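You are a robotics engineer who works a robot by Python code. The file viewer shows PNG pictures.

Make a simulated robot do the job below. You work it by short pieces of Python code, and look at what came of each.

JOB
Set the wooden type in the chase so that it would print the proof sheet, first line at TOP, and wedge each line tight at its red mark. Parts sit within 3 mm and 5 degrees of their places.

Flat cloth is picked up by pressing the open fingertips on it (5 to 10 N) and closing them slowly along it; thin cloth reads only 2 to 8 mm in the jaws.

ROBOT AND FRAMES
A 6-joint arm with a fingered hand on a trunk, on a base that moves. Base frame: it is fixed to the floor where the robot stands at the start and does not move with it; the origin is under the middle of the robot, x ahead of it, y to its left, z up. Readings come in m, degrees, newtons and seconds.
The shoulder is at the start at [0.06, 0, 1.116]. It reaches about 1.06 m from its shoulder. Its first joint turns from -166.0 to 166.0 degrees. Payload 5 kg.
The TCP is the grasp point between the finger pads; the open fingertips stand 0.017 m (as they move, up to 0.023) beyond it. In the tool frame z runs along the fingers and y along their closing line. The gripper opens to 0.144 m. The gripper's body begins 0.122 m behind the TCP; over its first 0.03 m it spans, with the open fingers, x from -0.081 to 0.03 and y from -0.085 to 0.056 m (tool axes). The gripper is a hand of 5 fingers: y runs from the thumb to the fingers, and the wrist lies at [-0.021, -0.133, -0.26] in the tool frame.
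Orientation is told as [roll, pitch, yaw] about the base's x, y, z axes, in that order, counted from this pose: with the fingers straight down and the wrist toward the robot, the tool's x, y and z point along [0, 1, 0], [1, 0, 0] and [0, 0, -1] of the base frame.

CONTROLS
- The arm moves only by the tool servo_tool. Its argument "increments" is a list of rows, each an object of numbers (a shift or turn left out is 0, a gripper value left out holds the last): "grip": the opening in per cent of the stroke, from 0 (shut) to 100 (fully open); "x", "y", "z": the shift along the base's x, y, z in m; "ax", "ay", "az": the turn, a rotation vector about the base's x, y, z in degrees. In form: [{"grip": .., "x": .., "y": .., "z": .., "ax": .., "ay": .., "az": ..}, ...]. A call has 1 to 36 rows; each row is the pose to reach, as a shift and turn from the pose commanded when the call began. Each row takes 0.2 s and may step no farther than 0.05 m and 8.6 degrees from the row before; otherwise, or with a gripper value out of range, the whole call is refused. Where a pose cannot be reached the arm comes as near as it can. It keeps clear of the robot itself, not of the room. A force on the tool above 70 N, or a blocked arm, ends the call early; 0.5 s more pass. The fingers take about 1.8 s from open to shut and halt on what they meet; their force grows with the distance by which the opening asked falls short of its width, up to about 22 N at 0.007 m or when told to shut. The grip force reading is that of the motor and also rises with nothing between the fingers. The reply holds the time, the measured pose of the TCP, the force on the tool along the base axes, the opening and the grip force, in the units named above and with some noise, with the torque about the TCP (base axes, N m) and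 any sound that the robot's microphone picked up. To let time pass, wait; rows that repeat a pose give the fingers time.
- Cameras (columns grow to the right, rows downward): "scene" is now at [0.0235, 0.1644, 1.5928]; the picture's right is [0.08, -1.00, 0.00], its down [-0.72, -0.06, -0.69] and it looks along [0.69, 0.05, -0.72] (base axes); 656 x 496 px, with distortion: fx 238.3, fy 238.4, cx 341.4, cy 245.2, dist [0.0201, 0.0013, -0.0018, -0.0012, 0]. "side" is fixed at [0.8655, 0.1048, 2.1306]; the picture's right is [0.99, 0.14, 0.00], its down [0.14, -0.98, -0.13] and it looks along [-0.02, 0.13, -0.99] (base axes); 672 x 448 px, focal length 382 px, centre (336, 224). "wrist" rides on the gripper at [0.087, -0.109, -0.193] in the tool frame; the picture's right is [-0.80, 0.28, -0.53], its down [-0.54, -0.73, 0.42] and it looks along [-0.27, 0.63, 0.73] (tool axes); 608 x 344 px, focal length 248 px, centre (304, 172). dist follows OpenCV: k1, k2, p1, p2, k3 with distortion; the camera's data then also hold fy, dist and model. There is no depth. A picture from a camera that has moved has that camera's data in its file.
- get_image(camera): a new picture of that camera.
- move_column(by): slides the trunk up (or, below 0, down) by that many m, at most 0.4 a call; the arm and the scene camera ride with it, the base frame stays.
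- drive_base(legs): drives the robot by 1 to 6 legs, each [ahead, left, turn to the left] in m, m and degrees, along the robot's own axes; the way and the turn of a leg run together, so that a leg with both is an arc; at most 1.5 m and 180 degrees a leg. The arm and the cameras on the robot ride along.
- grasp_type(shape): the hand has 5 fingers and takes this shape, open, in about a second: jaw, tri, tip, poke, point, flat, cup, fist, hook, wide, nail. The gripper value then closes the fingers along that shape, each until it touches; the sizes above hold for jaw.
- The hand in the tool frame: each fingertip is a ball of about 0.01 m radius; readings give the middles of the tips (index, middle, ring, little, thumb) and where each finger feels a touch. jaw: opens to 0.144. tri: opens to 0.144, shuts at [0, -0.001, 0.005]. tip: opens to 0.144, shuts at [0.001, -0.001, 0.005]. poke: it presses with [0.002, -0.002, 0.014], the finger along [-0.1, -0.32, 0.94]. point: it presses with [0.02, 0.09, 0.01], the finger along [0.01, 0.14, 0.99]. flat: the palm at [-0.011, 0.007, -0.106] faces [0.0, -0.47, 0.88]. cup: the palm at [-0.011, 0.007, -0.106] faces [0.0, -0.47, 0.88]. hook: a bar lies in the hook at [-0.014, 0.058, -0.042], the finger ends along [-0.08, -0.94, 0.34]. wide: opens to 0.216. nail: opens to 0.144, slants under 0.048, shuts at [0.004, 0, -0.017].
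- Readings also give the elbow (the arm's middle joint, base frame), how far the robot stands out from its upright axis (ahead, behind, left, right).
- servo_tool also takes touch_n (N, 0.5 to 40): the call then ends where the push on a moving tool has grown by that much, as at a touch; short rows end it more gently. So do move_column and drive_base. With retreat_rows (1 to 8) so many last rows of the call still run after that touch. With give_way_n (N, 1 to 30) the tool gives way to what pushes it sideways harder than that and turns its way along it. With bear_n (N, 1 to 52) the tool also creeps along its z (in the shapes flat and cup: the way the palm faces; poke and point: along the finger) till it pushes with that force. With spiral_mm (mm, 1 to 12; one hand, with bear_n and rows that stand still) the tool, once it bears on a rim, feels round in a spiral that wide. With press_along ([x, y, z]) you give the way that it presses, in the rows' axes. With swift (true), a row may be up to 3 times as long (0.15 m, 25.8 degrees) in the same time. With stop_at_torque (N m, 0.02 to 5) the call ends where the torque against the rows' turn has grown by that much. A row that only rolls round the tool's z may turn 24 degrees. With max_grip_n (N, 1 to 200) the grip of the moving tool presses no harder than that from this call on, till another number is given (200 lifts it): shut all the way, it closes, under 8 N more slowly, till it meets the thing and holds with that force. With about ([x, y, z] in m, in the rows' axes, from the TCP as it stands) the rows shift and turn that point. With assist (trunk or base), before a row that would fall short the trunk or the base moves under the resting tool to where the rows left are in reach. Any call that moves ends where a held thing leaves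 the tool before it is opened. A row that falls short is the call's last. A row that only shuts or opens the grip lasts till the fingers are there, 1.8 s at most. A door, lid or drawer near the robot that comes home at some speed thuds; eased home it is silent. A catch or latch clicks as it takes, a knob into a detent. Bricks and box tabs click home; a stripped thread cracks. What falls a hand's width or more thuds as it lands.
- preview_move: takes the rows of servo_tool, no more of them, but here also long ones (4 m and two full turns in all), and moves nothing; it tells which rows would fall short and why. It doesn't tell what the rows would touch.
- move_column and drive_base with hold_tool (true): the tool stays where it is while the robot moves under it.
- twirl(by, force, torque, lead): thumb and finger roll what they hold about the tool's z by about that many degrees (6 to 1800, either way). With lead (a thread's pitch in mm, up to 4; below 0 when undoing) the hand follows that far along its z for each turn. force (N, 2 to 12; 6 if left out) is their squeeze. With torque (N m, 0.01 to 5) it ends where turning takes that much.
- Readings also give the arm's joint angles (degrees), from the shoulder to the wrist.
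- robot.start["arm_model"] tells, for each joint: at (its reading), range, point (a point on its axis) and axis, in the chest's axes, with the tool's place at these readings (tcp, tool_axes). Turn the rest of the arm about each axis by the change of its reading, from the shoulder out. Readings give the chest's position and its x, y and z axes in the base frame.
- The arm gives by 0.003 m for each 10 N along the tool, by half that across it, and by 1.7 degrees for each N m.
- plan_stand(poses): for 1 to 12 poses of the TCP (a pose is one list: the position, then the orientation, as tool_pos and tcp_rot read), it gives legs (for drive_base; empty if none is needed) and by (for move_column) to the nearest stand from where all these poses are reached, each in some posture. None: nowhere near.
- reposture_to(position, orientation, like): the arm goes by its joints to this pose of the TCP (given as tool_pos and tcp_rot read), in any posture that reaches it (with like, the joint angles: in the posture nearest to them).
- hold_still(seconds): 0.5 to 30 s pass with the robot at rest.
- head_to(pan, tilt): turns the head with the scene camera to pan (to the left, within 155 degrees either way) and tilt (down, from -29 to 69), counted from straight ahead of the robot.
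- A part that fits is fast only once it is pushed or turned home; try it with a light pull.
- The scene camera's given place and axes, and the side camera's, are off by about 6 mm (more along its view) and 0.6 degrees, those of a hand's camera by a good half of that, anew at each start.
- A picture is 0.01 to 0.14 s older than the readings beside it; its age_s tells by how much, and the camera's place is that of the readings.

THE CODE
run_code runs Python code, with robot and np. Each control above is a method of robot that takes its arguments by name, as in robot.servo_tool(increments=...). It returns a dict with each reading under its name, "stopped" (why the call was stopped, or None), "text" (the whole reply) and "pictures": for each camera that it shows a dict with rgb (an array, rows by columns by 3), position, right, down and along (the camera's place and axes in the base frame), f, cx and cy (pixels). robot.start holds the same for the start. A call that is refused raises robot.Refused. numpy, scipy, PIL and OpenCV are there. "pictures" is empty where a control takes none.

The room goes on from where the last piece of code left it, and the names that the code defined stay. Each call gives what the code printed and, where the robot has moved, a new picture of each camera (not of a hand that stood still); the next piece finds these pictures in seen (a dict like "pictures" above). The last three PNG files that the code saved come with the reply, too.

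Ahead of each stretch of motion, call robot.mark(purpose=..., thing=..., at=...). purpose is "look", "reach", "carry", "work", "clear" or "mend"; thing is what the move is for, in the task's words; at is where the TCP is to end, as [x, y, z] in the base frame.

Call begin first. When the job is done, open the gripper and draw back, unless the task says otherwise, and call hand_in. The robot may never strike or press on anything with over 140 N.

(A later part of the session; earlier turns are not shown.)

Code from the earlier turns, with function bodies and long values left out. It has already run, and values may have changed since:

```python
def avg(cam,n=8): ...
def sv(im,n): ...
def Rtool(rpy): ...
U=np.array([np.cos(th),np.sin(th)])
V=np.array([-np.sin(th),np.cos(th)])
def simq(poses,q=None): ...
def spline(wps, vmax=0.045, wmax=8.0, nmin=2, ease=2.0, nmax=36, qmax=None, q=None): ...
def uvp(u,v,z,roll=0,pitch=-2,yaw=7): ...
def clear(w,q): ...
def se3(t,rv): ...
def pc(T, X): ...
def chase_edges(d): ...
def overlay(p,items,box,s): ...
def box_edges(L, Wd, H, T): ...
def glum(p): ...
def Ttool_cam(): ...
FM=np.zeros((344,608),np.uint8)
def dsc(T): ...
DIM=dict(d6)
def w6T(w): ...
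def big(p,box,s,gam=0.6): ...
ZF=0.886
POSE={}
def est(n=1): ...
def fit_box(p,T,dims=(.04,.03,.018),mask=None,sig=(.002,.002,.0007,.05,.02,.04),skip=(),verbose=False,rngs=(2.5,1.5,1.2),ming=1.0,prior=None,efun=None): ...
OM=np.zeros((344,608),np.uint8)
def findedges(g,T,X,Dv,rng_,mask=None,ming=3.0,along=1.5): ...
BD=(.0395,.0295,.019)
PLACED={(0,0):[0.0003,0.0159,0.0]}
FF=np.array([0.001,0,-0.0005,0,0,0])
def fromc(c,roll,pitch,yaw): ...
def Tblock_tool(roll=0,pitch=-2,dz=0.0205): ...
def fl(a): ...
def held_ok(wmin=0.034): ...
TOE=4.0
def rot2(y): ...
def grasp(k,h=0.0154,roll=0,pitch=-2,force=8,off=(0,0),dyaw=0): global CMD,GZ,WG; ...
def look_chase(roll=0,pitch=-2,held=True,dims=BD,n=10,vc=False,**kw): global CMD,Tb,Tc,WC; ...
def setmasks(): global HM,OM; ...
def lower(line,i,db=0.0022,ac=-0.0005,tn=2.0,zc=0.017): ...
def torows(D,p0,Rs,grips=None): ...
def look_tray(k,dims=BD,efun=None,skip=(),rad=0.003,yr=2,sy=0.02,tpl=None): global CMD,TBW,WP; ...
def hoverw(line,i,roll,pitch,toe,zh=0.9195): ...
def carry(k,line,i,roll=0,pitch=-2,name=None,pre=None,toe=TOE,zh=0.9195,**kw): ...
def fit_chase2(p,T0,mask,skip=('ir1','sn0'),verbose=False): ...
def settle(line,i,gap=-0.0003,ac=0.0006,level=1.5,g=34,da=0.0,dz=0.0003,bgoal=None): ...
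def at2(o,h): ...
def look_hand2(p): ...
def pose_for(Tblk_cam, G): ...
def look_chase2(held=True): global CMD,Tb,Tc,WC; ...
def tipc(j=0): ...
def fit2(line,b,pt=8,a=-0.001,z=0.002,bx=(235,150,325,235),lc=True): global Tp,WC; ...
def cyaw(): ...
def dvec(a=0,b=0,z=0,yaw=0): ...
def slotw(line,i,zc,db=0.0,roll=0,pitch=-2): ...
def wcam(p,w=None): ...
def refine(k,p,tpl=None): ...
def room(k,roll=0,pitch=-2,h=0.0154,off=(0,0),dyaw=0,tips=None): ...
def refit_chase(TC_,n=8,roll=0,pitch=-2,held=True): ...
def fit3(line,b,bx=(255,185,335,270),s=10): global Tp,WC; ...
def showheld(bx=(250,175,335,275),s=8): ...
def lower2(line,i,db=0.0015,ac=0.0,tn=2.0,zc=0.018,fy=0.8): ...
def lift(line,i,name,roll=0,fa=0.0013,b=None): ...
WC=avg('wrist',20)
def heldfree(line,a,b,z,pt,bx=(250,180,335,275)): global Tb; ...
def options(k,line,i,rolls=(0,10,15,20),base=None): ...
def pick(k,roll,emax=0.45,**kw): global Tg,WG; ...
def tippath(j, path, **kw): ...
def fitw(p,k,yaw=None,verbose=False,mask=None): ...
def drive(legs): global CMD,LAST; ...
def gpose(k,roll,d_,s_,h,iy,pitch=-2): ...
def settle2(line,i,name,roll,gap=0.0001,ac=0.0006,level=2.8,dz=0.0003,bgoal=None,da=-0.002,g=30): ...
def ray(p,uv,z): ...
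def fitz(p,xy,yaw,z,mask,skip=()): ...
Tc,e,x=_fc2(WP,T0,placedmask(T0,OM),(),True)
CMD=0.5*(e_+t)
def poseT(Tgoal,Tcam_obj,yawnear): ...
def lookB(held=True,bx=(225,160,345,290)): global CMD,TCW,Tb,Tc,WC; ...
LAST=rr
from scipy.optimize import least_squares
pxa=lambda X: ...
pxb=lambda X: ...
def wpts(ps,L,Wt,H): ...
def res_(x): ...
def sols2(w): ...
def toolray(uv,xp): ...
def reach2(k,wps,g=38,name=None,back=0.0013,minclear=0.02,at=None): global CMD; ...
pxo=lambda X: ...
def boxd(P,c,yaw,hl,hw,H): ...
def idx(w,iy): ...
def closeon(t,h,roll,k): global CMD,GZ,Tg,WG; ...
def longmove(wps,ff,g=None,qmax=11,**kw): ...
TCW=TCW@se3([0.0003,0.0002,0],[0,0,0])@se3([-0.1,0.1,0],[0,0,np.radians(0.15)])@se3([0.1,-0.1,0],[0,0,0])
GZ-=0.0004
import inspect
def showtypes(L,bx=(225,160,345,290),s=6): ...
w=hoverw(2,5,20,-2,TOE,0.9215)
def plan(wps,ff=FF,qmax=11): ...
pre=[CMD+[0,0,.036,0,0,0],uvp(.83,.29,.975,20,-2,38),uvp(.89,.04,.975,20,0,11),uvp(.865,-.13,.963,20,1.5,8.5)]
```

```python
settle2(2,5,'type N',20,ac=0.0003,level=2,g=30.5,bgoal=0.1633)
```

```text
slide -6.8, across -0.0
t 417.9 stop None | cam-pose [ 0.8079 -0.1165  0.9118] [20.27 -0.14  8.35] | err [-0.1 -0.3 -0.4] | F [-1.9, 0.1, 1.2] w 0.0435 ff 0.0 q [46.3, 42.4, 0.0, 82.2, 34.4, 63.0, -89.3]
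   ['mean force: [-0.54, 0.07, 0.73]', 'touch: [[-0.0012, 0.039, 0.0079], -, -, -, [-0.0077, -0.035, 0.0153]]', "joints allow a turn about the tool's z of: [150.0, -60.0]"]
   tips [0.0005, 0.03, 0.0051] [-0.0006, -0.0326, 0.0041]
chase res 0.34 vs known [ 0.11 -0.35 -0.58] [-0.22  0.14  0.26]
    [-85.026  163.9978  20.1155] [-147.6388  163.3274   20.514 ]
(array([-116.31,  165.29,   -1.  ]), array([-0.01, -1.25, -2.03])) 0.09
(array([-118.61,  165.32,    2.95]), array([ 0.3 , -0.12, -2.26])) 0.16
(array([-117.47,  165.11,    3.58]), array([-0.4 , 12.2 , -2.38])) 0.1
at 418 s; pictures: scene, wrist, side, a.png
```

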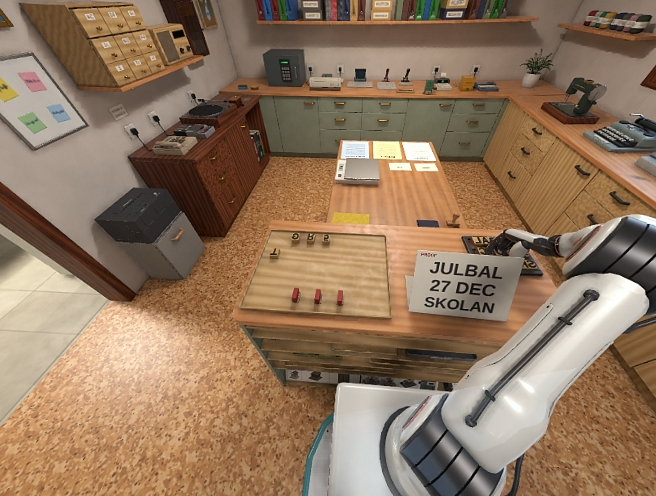

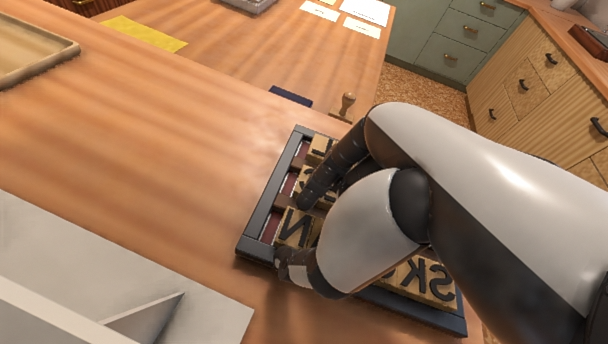

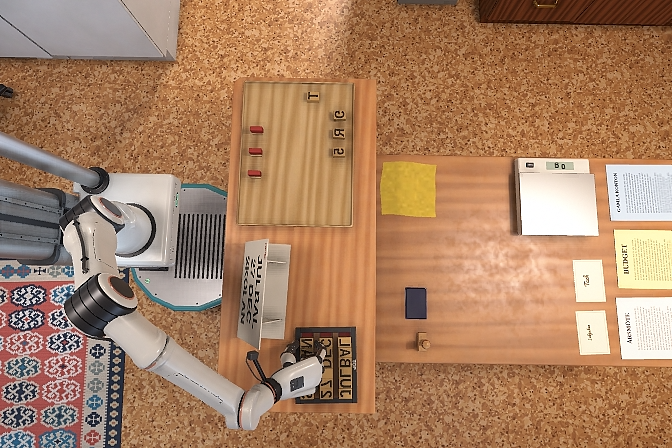

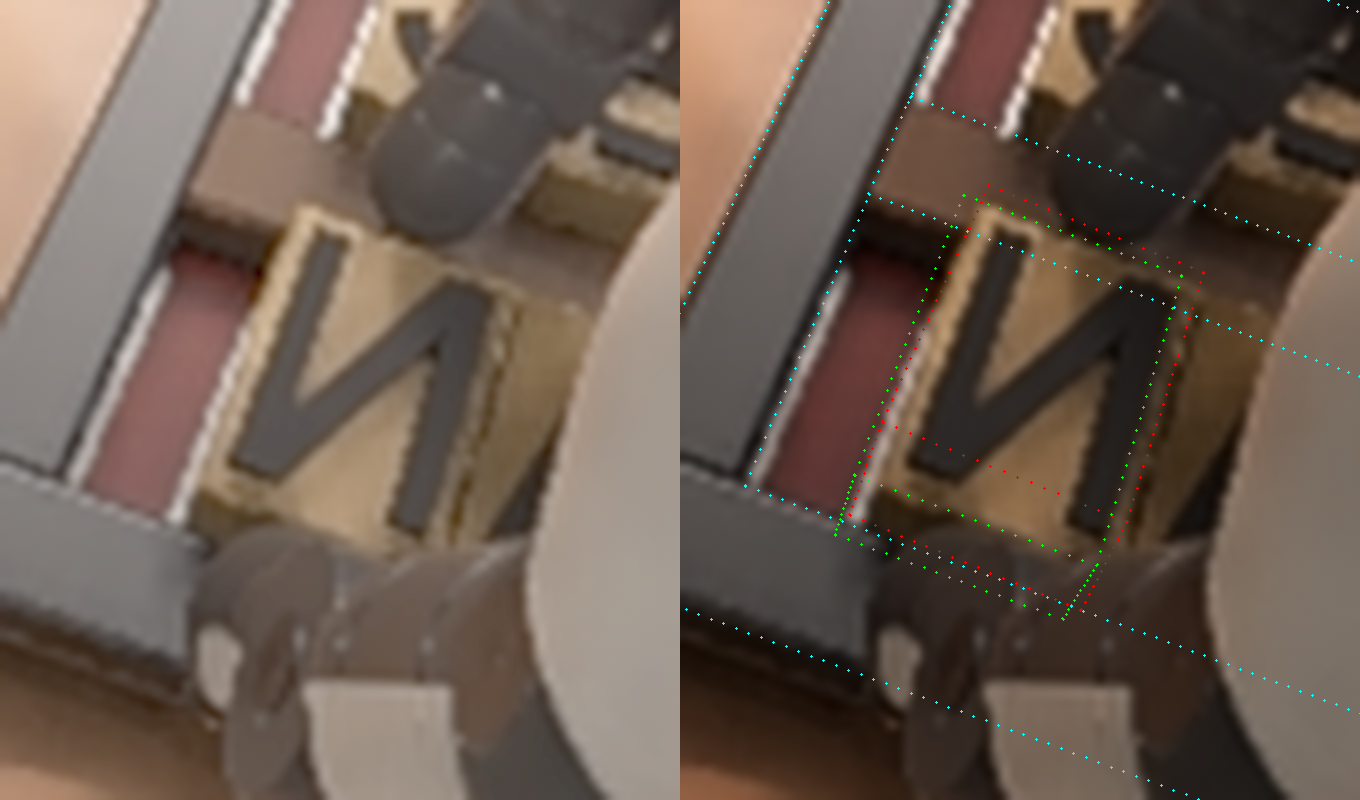

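```python
PLACED[2,5]=[-0.1163,0.1648,0];PLACED[2,4]=[-0.1166,0.135,0]
def gapw(line,zc,roll,pitch,b=0.1866):
    p=TCW[:3,3]+dvec(-0.058*line,b,0)[:3];return fromc(np.r_[p[:2],zc],roll,pitch,cyaw())
for k in('W1','W2','W3'):
    for r_ in(-10,0,10,20,25):
        for pt_ in(-2,3):
            o=[sols2(fromc(np.r_[POSE[k][:2],z],r_,pt_,POSE[k][2])) for z in(0.912,0.945)]
            print(k,r_,pt_,[[np.round(q).astype(int).tolist() for q in s] for s in o])
for line in range(3):
    for r_ in(-10,0,10,20,25,30):
        out=[]
        for z in(0.912,0.942):
            w_=gapw(line,z,r_,-1);out.append([(np.round(q).astype(int).tolist(),round(float(clear(w_,q)[0]),3),clear(w_,q)[1]) for q in sols2(w_)])
        print('line',line,r_,out)
print([(j['range']) for j in robot.start['arm_model']['joints']] if 'joints' in robot.start['arm_model'] else robot.start['arm_model'])
```

```text
W1 -10 -2 [[[-58, 16, 121, -73, 52, 85]], [[-58, 12, 120, -70, 55, 79]]]
W1 -10 3 [[[-56, 16, 119, -65, 51, 76]], [[-56, 13, 118, -62, 55, 70]]]
W1 0 -2 [[[-55, 11, 128, -76, 40, 98]], [[-55, 7, 127, -70, 42, 90]]]
W1 0 3 [[[-52, 11, 125, -64, 38, 86]], [[-52, 8, 124, -60, 42, 78]]]
W1 10 -2 [[[-50, 7, 135, -86, 27, 117]], [[-50, 3, 134, -75, 29, 105]]]
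W1 10 3 [[[-48, 7, 132, -68, 25, 100]], [[-48, 3, 131, -59, 28, 88]]]
W1 20 -2 [[[-45, 5, 140, -118, 19, 156]], [[-45, 0, 139, -97, 17, 135]]]
W1 20 3 [[[-43, 5, 137, -95, 12, 135]], [[-43, 1, 137, -67, 13, 106]]]
W1 25 -2 [[], [[-43, 0, 142, -125, 14, 165]]]
W1 25 3 [[], [[-40, 0, 139, -92, 7, 136]]]
W2 -10 -2 [[[-52, 8, 132, -77, 47, 88]], [[-52, 4, 131, -72, 50, 80]]]
W2 -10 3 [[[-49, 8, 129, -67, 45, 77]], [[-49, 5, 128, -63, 49, 70]]]
W2 0 -2 [[[-47, 3, 138, -80, 34, 100]], [[-47, -2, 137, -72, 36, 89]]]
W2 0 3 [[[-45, 4, 135, -66, 32, 85]], [[-45, 0, 134, -59, 36, 75]]]
W2 10 -2 [[[-42, 0, 144, -94, 21, 122]], [[-42, -5, 142, -77, 22, 103]]]
W2 10 3 [[[-39, 0, 140, -70, 18, 98]], [[-39, -4, 139, -55, 22, 81]]]
W2 20 -2 [[], []]
W2 20 3 [[[-33, -1, 145, -123, 6, 159]], [[-33, -6, 144, -50, 6, 85]]]
W2 25 -2 [[], []]
W2 25 3 [[], [[-29, -6, 146, 124, 2, -87]]]
W3 -10 -2 [[[-44, 0, 141, -81, 41, 89]], [[-44, -5, 140, -74, 43, 79]]]
W3 -10 3 [[[-41, 1, 138, -69, 39, 76]], [[-41, -3, 137, -64, 43, 67]]]
W3 0 -2 [[[-38, -4, 146, -84, 27, 100]], [[-38, -10, 145, -72, 29, 85]]]
W3 0 3 [[[-35, -3, 143, -66, 25, 81]], [[-35, -8, 142, -56, 29, 68]]]
W3 10 -2 [[], []]
W3 10 3 [[], [[-28, -11, 146, -41, 15, 61]]]
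W3 20 -2 [[], []]
W3 20 3 [[], []]
W3 25 -2 [[], []]
W3 25 3 [[], []]
line 0 -10 [[([28, 38, 86, 25, 25, -66], 0.078, 'arm4')], [([28, 36, 85, 20, 28, -62], 0.093, 'cam')]]
line 0 0 [[([32, 42, 79, 30, 38, -73], 0.081, 'arm4')], [([32, 40, 78, 26, 40, -70], 0.099, 'arm4')]]
line 0 10 [[([35, 47, 72, 31, 50, -76], 0.082, 'arm3')], [([35, 45, 71, 29, 53, -73], 0.103, 'arm4')]]
line 0 20 [[([38, 53, 63, 32, 63, -77], 0.08, 'arm3')], [([38, 51, 63, 29, 65, -75], 0.103, 'arm3')]]
line 0 25 [[([39, 56, 59, 31, 69, -77], 0.078, 'arm3')], [([39, 54, 58, 29, 71, -75], 0.1, 'arm3')]]
line 0 30 [[([40, 60, 53, 31, 75, -77], 0.073, 'arm3')], [([40, 58, 53, 29, 77, -75], 0.094, 'arm3')]]
line 1 -10 [[([31, 31, 97, 37, 22, -78], 0.027, 'cam')], [([31, 29, 96, 30, 25, -73], 0.045, 'cam')]]
line 1 0 [[([35, 35, 91, 37, 36, -82], 0.035, 'arm4')], [([35, 32, 90, 33, 38, -78], 0.055, 'arm4')]]
line 1 10 [[([38, 40, 84, 37, 49, -84], 0.045, 'arm4')], [([38, 37, 83, 33, 51, -81], 0.061, 'arm4')]]
line 1 20 [[([41, 45, 77, 35, 61, -84], 0.053, 'cam')], [([41, 43, 76, 33, 63, -82], 0.073, 'arm4')]]
line 1 25 [[([43, 48, 73, 35, 67, -84], 0.055, 'cam')], [([43, 46, 72, 33, 69, -82], 0.078, 'cam')]]
line 1 30 [[([44, 52, 68, 34, 73, -84], 0.056, 'cam')], [([44, 49, 68, 32, 75, -82], 0.078, 'cam')]]
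line 2 -10 [[([35, 25, 107, 48, 22, -92], -0.003, 'cam')], [([35, 22, 106, 39, 24, -85], 0.023, 'hand')]]
line 2 0 [[([39, 29, 101, 43, 35, -91], -0.001, 'arm4')], [([39, 26, 100, 38, 38, -87], 0.025, 'hand')]]
line 2 10 [[([42, 33, 94, 40, 48, -91], 0.014, 'arm4')], [([42, 31, 94, 37, 51, -88], 0.029, 'thumb')]]
line 2 20 [[([45, 39, 87, 38, 61, -91], 0.031, 'cam')], [([45, 37, 87, 35, 63, -89], 0.038, 'thumb')]]
line 2 25 [[([46, 42, 84, 36, 67, -91], 0.031, 'cam')], [([46, 40, 83, 34, 69, -89], 0.045, 'thumb')]]
line 2 30 [[([48, 46, 80, 35, 73, -91], 0.033, 'cam')], [([48, 43, 79, 33, 75, -89], 0.053, 'thumb')]]
{'at': [-95.59, -12.19, 0.0, 113.25, -68.58, 101.87, 69.48], 'range': [[-164.0, 164.0], [-84.0, 118.0], [0.0, 0.0], [2.0, 147.0], [-164.0, 164.0], [-164.0, 164.0], [-172.0, 172.0]], 'point': [[0.0603, -0.0011, -0.1714], [0.0604, -0.0014, 0.0002], [0.0626, -0.0238, 0.1039], [0.064, -0.038, 0.3542], [0.0507, 0.0977, 0.3676], [0.024, 0.3702, 0.3144], [0.0661, 0.3703, 0.2585]], 'axis': [[-0.0003, 0.0012, -1.0], [-0.9952, -0.0975, 0.0002], [0.0, 0.0, 0.0], [-0.9952, -0.0975, 0.0002], [-0.0957, 0.977, -0.1906], [-0.3478, 0.3049, -0.8866], [0.6008, 0.0011, -0.7994]], 'slides': [False, False, False, False, False, False, False], 'tcp': [0.157, 0.3919, 0.0541], 'tool_axes': [[0.0002, 1.0, 0.0015], [1.0, -0.0002, -0.0013], [-0.0013, 0.0015, -1.0]]}
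at 418 s; pictures: none, as the robot has not moved
```

```python
WD=(0.0385,0.0139,0.031)
def wedge_edges(L,Wd,H,T,ch=0.005,wb=0.0096):
    cam=np.linalg.inv(T)[:3,3];h=np.array([L/2,Wd/2]);E=[]
    vis={('x',1):cam[0]>h[0],('x',-1):cam[0]<-h[0],('y',1):cam[1]>h[1],('y',-1):cam[1]<-h[1]}
    for s_ in(1,-1):
        E.append(((s_*h[0],-h[1],H),(s_*h[0],h[1],H),'tx%d'%s_));E.append(((-h[0],s_*h[1],H),(h[0],s_*h[1],H),'ty%d'%s_))
        if vis['x',s_]:E.append(((s_*h[0],-wb/2,0),(s_*h[0],wb/2,0),'bx%d'%s_))
        if vis['y',s_]:E.append(((-h[0],s_*h[1],ch),(h[0],s_*h[1],ch),'by%d'%s_))
        for t in(1,-1):
            if vis['x',s_] or vis['y',t]:
                E.append(((s_*h[0],t*h[1],ch),(s_*h[0],t*h[1],H),'v%d%d'%(s_,t)))
                if vis['x',s_]:E.append(((s_*h[0],t*wb/2,0),(s_*h[0],t*h[1],ch),'c%d%d'%(s_,t)))
    return E
def planr(wps,back=0.004,show=True):
    c0=CMD+dvec(-back,0,0.0008);n=len(wps)
    W=[np.array(w,float)+FF*min(1,i/(n-2)) for i,w in enumerate(wps)]
    D=spline([c0]+W,0.045,8.0,2,2.0,qmax=14)
    Q,E=simq([(w[:3],Rtool(w[3:])) for w in D])
    for w,q,e in zip(D,Q,E):
        c=clear(w,q)
        if show: print(np.round([w[:2]@U,w[:2]@V,w[2]],3),np.round(w[3:]),np.round(q).astype(int),'%.4f %.3f %s'%(e,c[0],c[1]))
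RW,PW=-5,0
w=fromc(np.r_[POSE['W3'][:2],0.942],RW,PW,POSE['W3'][2])
wps=[CMD+dvec(-.004,0,.03),uvp(.86,-.15,.968,17,0,8),uvp(.88,.03,.98,8,1,8),uvp(.79,.25,.98,-3,2,7),w+np.r_[0.05*U-0.01*V,0.022,0,0.5,0],w]
planr(wps)
```

```text
[ 0.784 -0.214  0.924] [20. -0.  8.] [ 46  41  83  34  64 -89] 0.0000 0.040 cam
[ 0.794 -0.209  0.951] [20. -0.  8.] [ 45  39  81  32  65 -86] 0.0000 0.056 thumb
[ 0.831 -0.186  0.961] [19. -0.  8.] [ 41  39  79  31  62 -80] 0.0000 0.072 arm4
[ 0.859 -0.154  0.967] [17. -0.  8.] [ 37  38  80  31  58 -75] 0.0000 0.079 arm4
[ 0.865 -0.11   0.973] [15.  0.  8.] [ 33  34  86  33  52 -72] 0.0000 0.083 arm4
[ 0.87  -0.066  0.976] [13.  0.  8.] [ 28  30  91  33  46 -67] 0.0000 0.090 arm4
[ 0.875 -0.022  0.979] [11.  1.  8.] [ 23  27  94  31  40 -60] 0.0000 0.097 arm4
[0.88  0.022 0.98 ] [8. 1. 8.] [ 17  25  97  27  35 -52] 0.0001 0.102 arm4
[0.88  0.067 0.98 ] [6. 1. 8.] [ 12  23 100  21  30 -41] 0.0000 0.103 arm4
[0.871 0.109 0.98 ] [4. 1. 8.] [  6  20 103  12  26 -28] 0.0000 0.097 arm4
[0.858 0.145 0.98 ] [2. 2. 8.] [  1  18 106   2  24 -14] 0.0000 0.091 arm4
[0.843 0.177 0.98 ] [0. 2. 7.] [ -3  16 109 -10  23   0] 0.0001 0.093 arm4
[0.825 0.208 0.98 ] [-1.  2.  7.] [ -8  14 111 -21  24  14] 0.0000 0.103 hand
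[0.799 0.242 0.98 ] [-3.  2.  7.] [-13  11 115 -33  26  27] 0.0000 0.113 hand
[0.764 0.269 0.979] [-4.  2.  7.] [-19   8 119 -42  28  39] 0.0000 0.121 fing
[0.725 0.291 0.976] [-4.  1.  7.] [-24   4 125 -50  29  49] 0.0000 0.123 fing
[0.685 0.308 0.973] [-5.  1.  7.] [-29   0 130 -57  32  59] 0.0000 0.132 fing
[0.643 0.32  0.966] [-5.  0.  7.] [-34  -4 136 -62  34  67] 0.0000 0.145 fing
[0.613 0.326 0.952] [-5.  0.  7.] [-38  -6 140 -67  35  75] 0.0000 0.154 fing
[0.603 0.327 0.946] [-5.  0.  7.] [-40  -6 141 -68  36  78] 0.0000 0.156 fing
at 418 s; pictures: none, as the robot has not moved
```

```python
wps[0]=CMD+dvec(-.0035,0,.03)
reach2('W3',wps,g=36,name='wedge',back=0.0035,at=fl(np.r_[POSE['W3'][:2],.916]))
WP=avg('wrist',16);CMD=est();print(LAST['fingertips'])
Tcam=w6T(CMD)@np.linalg.inv(Ttool_cam())
T0=np.linalg.inv(Tcam)@se3(np.r_[POSE['W3'][:2],ZF],[0,0,np.radians(POSE['W3'][2])])
bx=(255,185,345,290)
sv(np.hstack([big(WP,bx,8),overlay(WP,[(T0,wedge_edges(*WD,T0),(0,255,0))],bx,8)]),'a.png')
```

```text
rows 21 ikerr 0.0001 clear 0.029 cam qend [-40.  -6. 141. -68.  36.  78.] min|q6| 23.0
t 423.3 stop None | cam-pose [0.5597 0.4016 0.9489] [-4.98  0.03  7.03] | err [0.7 3.  2.7] | F [-0.6, -0.2, -0.9] w 0.0531 ff 0.0 q [-39.4, -6.4, 0.0, 141.4, -67.7, 35.5, 76.6]
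   ["joints allow a turn about the tool's z of: [180.0, -20.0]"]
   real-wanted [1.5 2.2 2.  0.  0.  0.1]
[[0.0002, 0.0363, 0.0051], [-0.0118, -0.0045, -0.0684], [-0.0344, -0.0093, -0.0778], [-0.0523, -0.0117, -0.0883], [-0.0001, -0.0366, 0.0043]]
at 423 s; pictures: scene, wrist, side, a.png
```

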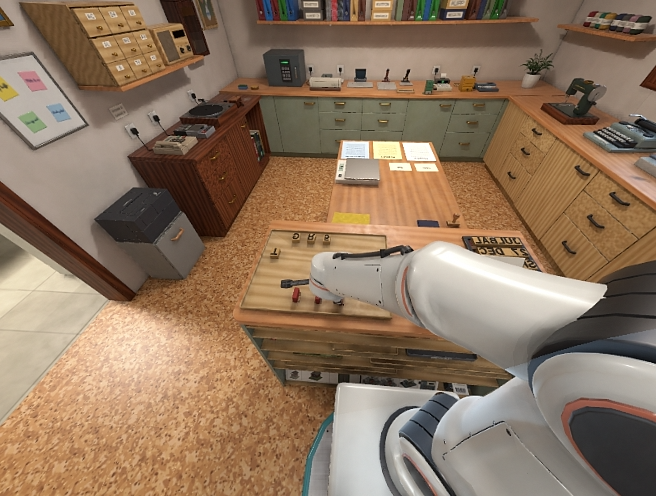

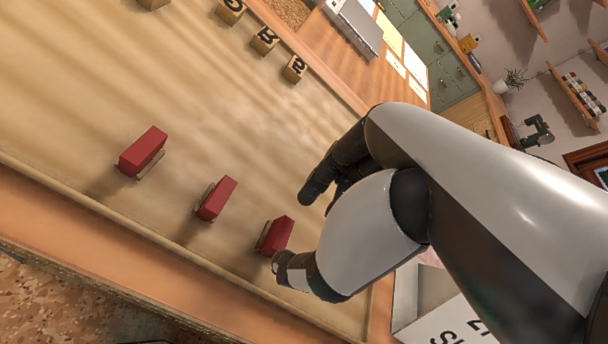

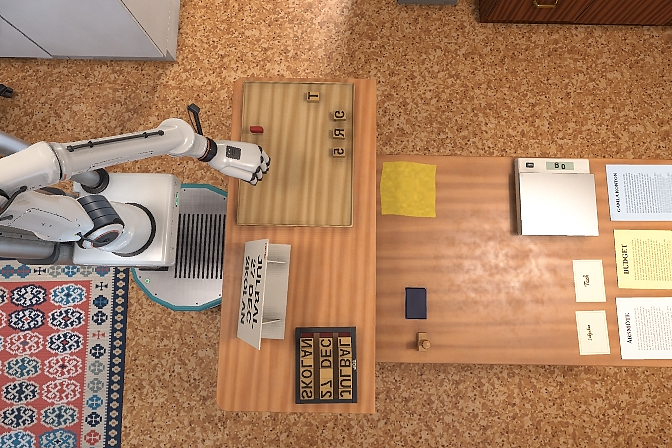

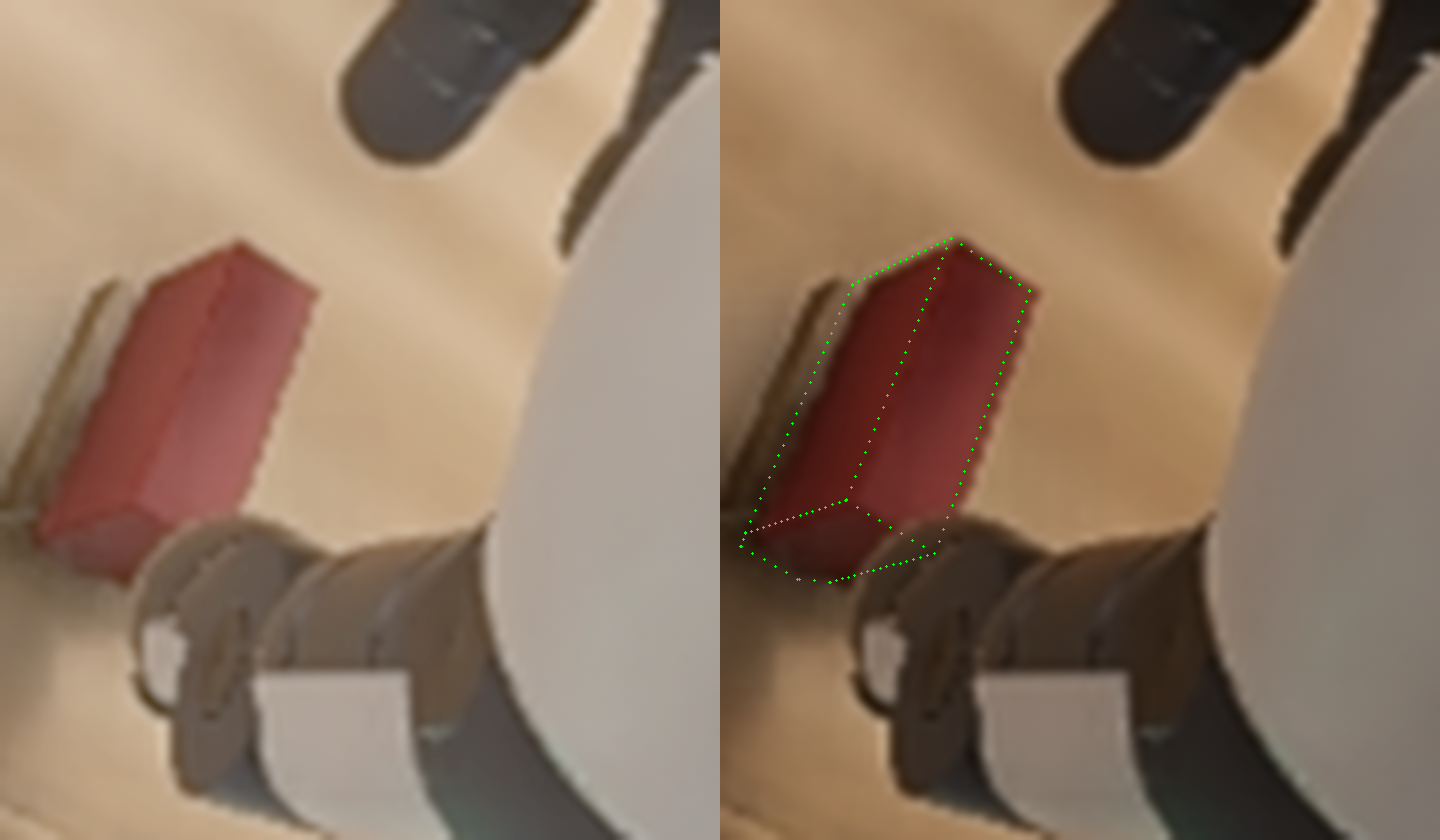

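```python
PW0=wcam(avg('wrist',24))
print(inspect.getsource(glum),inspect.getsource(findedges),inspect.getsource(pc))
ims=[]
for k in('W1','W2','W3'):
    T0=np.linalg.inv(Tcam)@se3(np.r_[POSE[k][:2],ZF],[0,0,np.radians(POSE[k][2])])
    c=pc(T0,np.array([[0,0,.016]]))[0].astype(int);bx=(c[0]-35,c[1]-38,c[0]+35,c[1]+38)
    ims.append(big(PW0,bx,8))
sv(np.hstack(ims),'a.png')
S_=avg('side',16);C_=avg('scene',16)
sv(np.hstack([big(S_,(285,318,365,412),8),big(C_,(455,225,549,319),8)]),'b.png')
```

```text
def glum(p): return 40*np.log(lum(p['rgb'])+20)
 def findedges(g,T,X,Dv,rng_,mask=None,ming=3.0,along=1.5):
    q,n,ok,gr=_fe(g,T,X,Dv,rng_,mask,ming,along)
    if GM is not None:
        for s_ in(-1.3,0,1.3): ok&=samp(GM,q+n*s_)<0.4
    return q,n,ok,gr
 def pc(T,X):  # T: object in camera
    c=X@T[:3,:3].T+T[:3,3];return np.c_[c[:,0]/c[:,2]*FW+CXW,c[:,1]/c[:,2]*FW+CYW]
at 423 s; pictures: a.png, b.png
```

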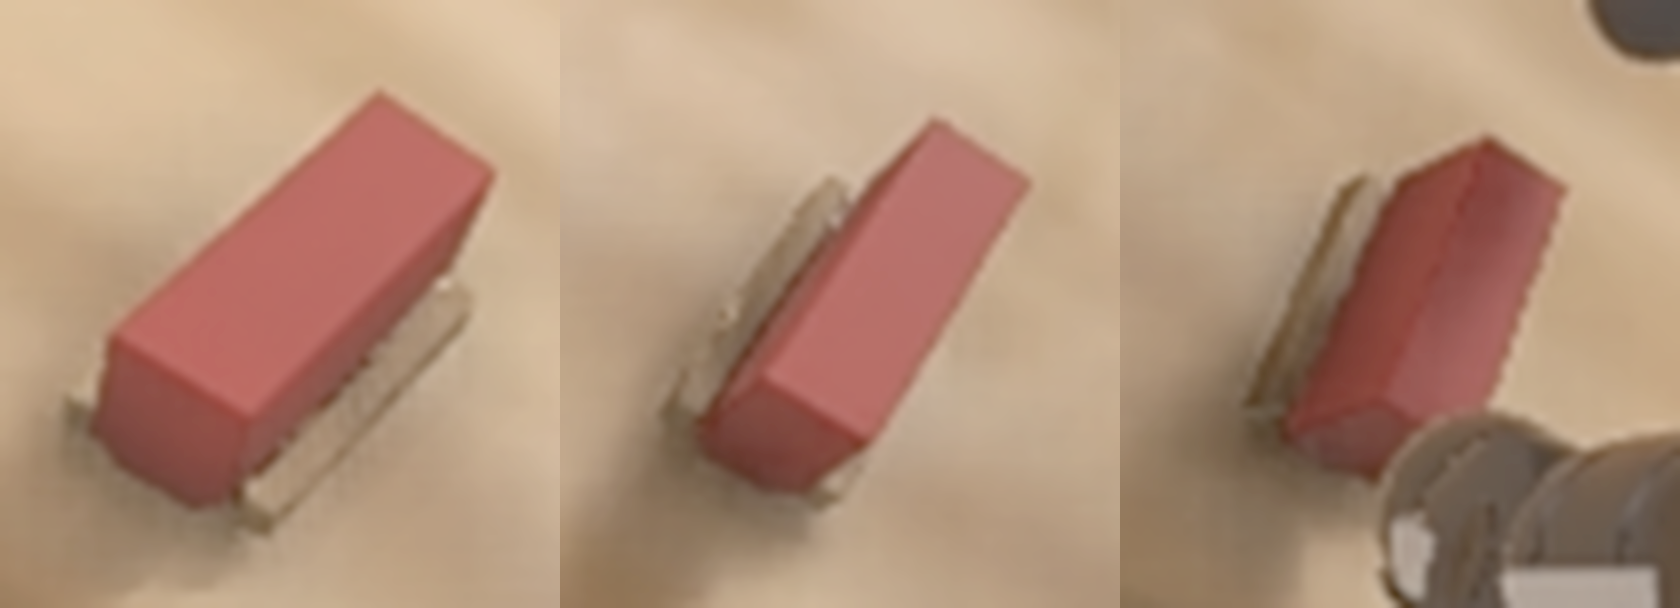

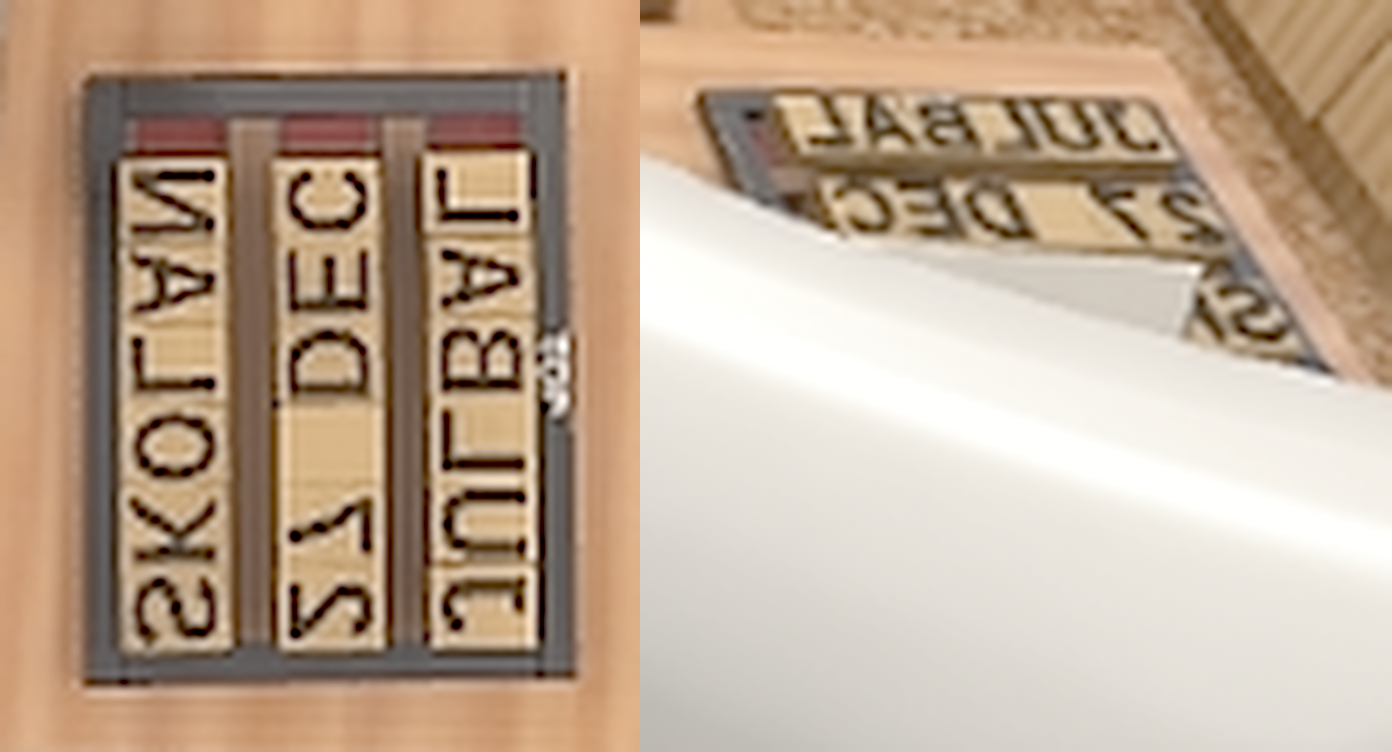

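```python
bx=(285,115,365,200)
Ts=[Tc@se3([-0.058*l,b,-0.001],[0,0,0]) for l,b in [(0,.165),(0,.135),(1,.1646)]]
sv(np.hstack([big(WC,bx,9),overlay(WC,[(T,box_edges(*BD,T),(0,255,0)) for T in Ts]+[(Tc,chase_edges(DIM),(0,255,255))],bx,9)]),'a.png')
C_=avg('scene',40);S_=avg('side',40)
sv(np.hstack([big(C_,(458,230,508,262),16),big(S_,(328,322,364,354),16)]),'b.png')
```

```text
at 423 s; pictures: a.png, b.png
```

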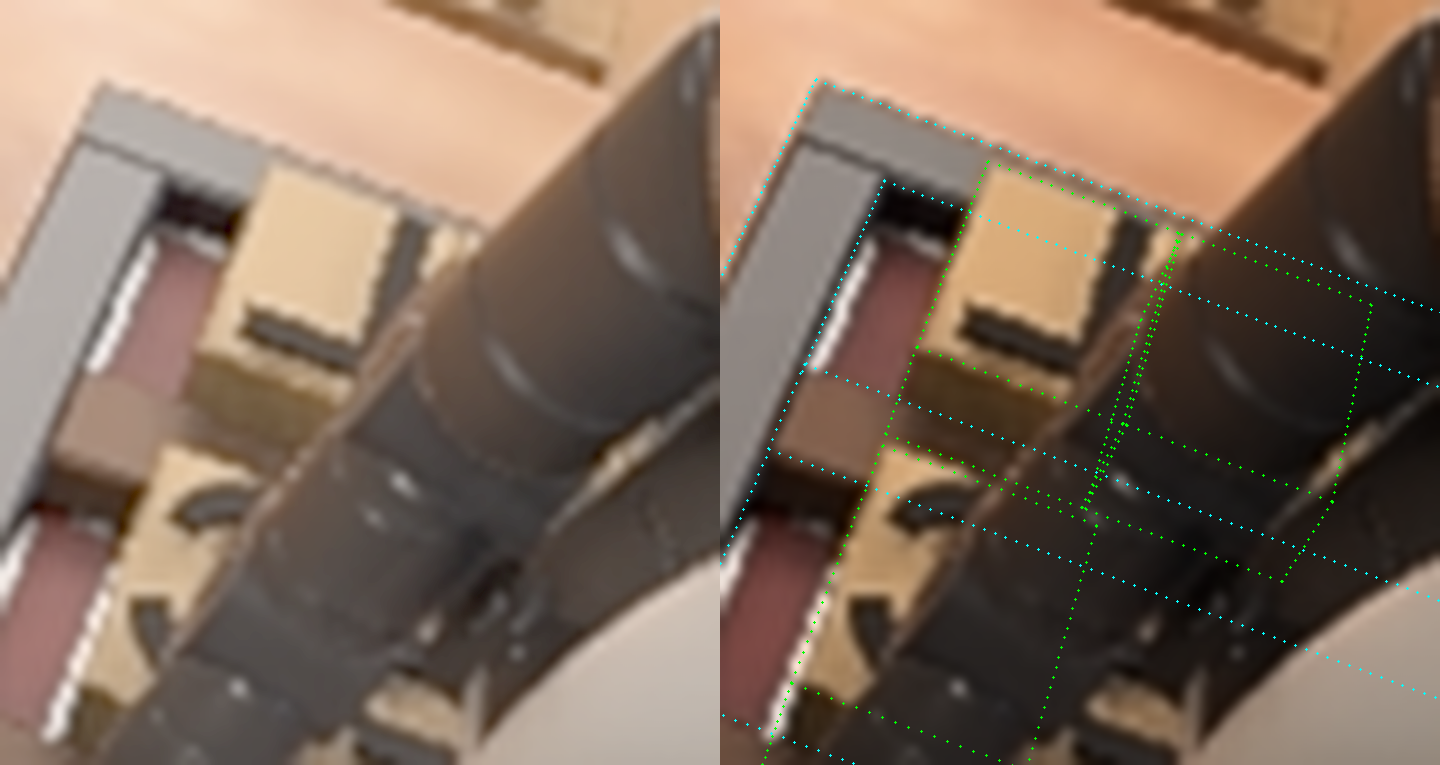

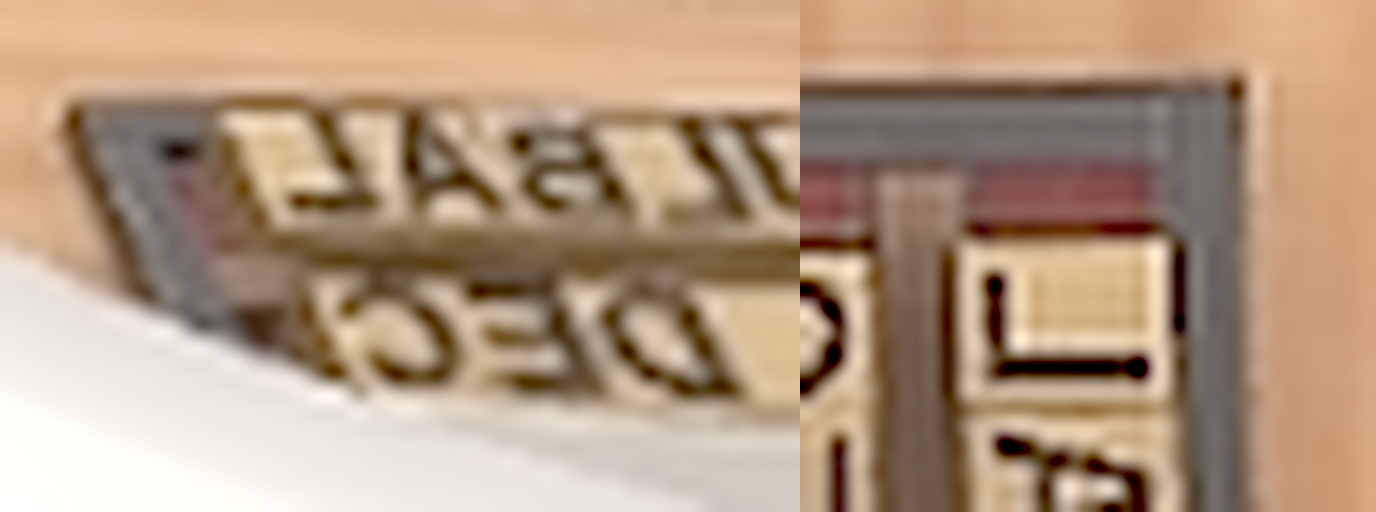

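```python
def gchan(p):
    return 40*np.log(p['rgb'][...,1].astype(float)+20)
def wedge_E(sh,T):
    L,Wt,Ws,H,ch,wb=sh
    cam=np.linalg.inv(T)[:3,3];E=[]
    vis={('x',1):cam[0]>L/2,('x',-1):cam[0]<-L/2,('y',1):cam[1]>Wt/2,('y',-1):cam[1]<-Wt/2}
    for s_ in(1,-1):
        E.append(((s_*L/2,-Wt/2,H),(s_*L/2,Wt/2,H),'tx%d'%s_));E.append(((-L/2,s_*Wt/2,H),(L/2,s_*Wt/2,H),'ty%d'%s_))
        if vis['x',s_]:E.append(((s_*L/2,-wb/2,0),(s_*L/2,wb/2,0),'bx%d'%s_))
        if vis['y',s_]:E.append(((-L/2,s_*Ws/2,ch),(L/2,s_*Ws/2,ch),'by%d'%s_))
        for t in(1,-1):
            if vis['x',s_] or vis['y',t]:
                E.append(((s_*L/2,t*Ws/2,ch),(s_*L/2,t*Wt/2,H),'v%d%d'%(s_,t)))
                if vis['x',s_]:E.append(((s_*L/2,t*wb/2,0),(s_*L/2,t*Ws/2,ch),'c%d%d'%(s_,t)))
    return E
g=gchan(PW0);sh0=np.array([.0385,.0139,.0135,.031,.005,.0096]);K=('W1','W2','W3')
x=np.r_[sh0,np.concatenate([np.r_[POSE[k][:2],np.radians(POSE[k][2]),0] for k in K])];x0=x.copy()
TT=lambda x,i:np.linalg.inv(Tcam)@se3([x[6+4*i],x[7+4*i],ZF],[0,0,x[8+4*i]])@se3([0,0,0],[x[9+4*i],0,0])
ts=np.linspace(.15,.85,9)
def pts(x,i,T0):
    E=wedge_E(x[:6],T0);X=np.array([np.array(a)+(np.array(b)-np.array(a))*t for a,b,n in E for t in ts]);Dv=np.array([(np.array(b)-np.array(a))/np.linalg.norm(np.array(b)-np.array(a)) for a,b,n in E for t in ts]);return X,Dv,[n for a,b,n in E for t in ts]
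for rng_ in(2.5,2,1.5,1.2,1.2):
    obs=[]
    for i in range(3):
        T=TT(x,i);X,Dv,nm=pts(x,i,T);q,n,ok,gr=findedges(g,T,X,Dv,rng_,OM,ming=1.0,along=1.0)
        ok&=np.array([not s.startswith('by') for s in nm]);obs.append((T,q,n,ok,nm))
    def f(x):
        r=[((pc(TT(x,i),pts(x,i,o[0])[0])-o[1])*o[2]).sum(1)[o[3]]/.3 for i,o in enumerate(obs)]
        return np.r_[np.concatenate(r),(x-x0)/np.r_[.002,.002,.002,.002,.002,.002,[.004,.004,.05,.01]*3]]
    x=least_squares(f,x,loss='soft_l1',x_scale=np.r_[[.001]*6,[.001,.001,.02,.02]*3]).x
print(np.round(x[:6]*1e3,2));print([(np.round(x[6+4*i:8+4*i],4),np.round(np.degrees(x[8+4*i:10+4*i]),2)) for i in range(3)],np.median(np.abs(f(x)))*.3)
ims=[]
for i in range(3):
    T0=TT(x,i);c=pc(T0,np.array([[0,0,.016]]))[0].astype(int);bx=(c[0]-35,c[1]-38,c[0]+35,c[1]+38)
    ims.append(overlay(PW0,[(T0,wedge_E(x[:6],T0),(0,255,0))],bx,8))
sv(np.hstack(ims),'a.png');XW=x.copy()
```

```text
[39.24 14.09 14.22 30.08  4.72  8.67]
[(array([0.5422, 0.5463]), array([6.82, 0.18])), (array([0.5509, 0.4714]), array([6.36, 0.35])), (array([0.5591, 0.3975]), array([7.21, 2.5 ]))] 0.10091660163452816
at 423 s; pictures: a.png
```

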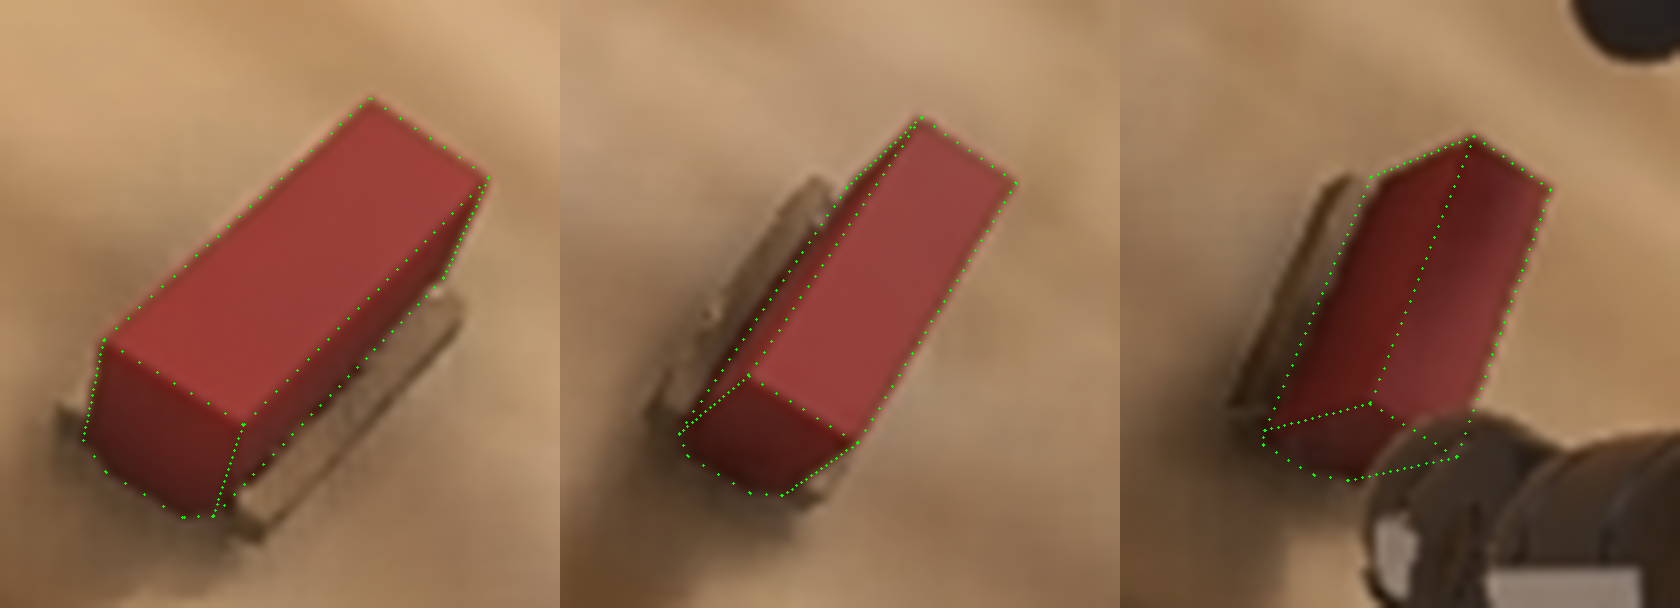

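```python
SH=np.array([.039,.014,.014,.030,.005,.009]);WD=(.039,.014,.030)
wef=lambda L,Wd,H,T:wedge_E(SH,T)
POSE['W1']=np.array([0.5422,0.5463,6.9]);POSE['W2']=np.array([0.5509,0.4714,6.8]);POSE['W3']=np.array([0.5594,0.3963,6.9])
def fit_wedge(p,T,mask,sig,prior=None,skip=('by1','by-1'),verbose=False,rngs=(2.5,1.8,1.3)):
    global glum
    old=glum;glum=gchan
    try: return fit_box(p,T,WD,mask=mask,sig=sig,skip=skip,efun=wef,prior=prior,verbose=verbose,rngs=rngs)
    finally: glum=old
def wedge_hand(p,roll,pitch,dz,verbose=False):
    f=LAST['fingertips'];am=0.7*((f[0][1]+f[4][1])/2-0.00055)
    Tn=Ttool_cam()@Tblock_tool(roll,pitch,dz)
    T,e=fit_wedge(p,Tn@se3([am,0,0],[0,0,0]),FM,(.0006,.002,.0008,.03,.01,.02),verbose=verbose)
    print('wedge in hand vs nominal',*dsc(np.linalg.inv(Tn)@T),'res',round(e,2),'tips %.1f'%(am*1e3));return T,e
def showw(p,items,bx=(250,180,335,285),s=8,fn='a.png'):
    sv(np.hstack([big(p,bx,s),overlay(p,items,bx,s)]),fn)
grasp('W3',h=0.024,roll=RW,pitch=PW,force=12,off=(0.002,0))
held_ok(0.030)
WG=avg('wrist',16);Tg,e=wedge_hand(WG,RW,PW,GZ-ZF,verbose=True);print(GZ-ZF)
showw(WG,[(Tg,wedge_E(SH,Tg),(0,255,0))])
```

```text
t 425.7 stop None | cam-pose [0.5587 0.3954 0.9144] [-5.08 -0.09  6.97] | err [-0.8 -1.3 -0.4] | F [-0.1, 0.2, 0.3] w 0.0389 ff 11.8 q [-38.8, -1.9, 0.0, 143.3, -77.5, 31.8, 89.3]
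   ['touch: [[-0.0002, 0.0191, 0.0051], -, -, -, [0.0, -0.0202, 0.0033]]', "joints allow a turn about the tool's z of: [180.0, -20.0]"]
   at grasp real-wanted [-0.4 -1.1 -0.8 -0.1 -0.1  0. ]
   tips [-0.0002, 0.0272, 0.0046] [0.0003, -0.0279, 0.0038]
{'ty1': (22, -0.12), 'v11': (9, 0.09), 'ty-1': (22, 0.09), 'c-11': (3, -0.2)}
wedge in hand vs nominal [ 0.55 -1.47  0.81] [-2.85 -0.23  1.3 ] res 0.14 tips -0.6
0.02841727168857
at 426 s; pictures: scene, wrist, side, a.png
```

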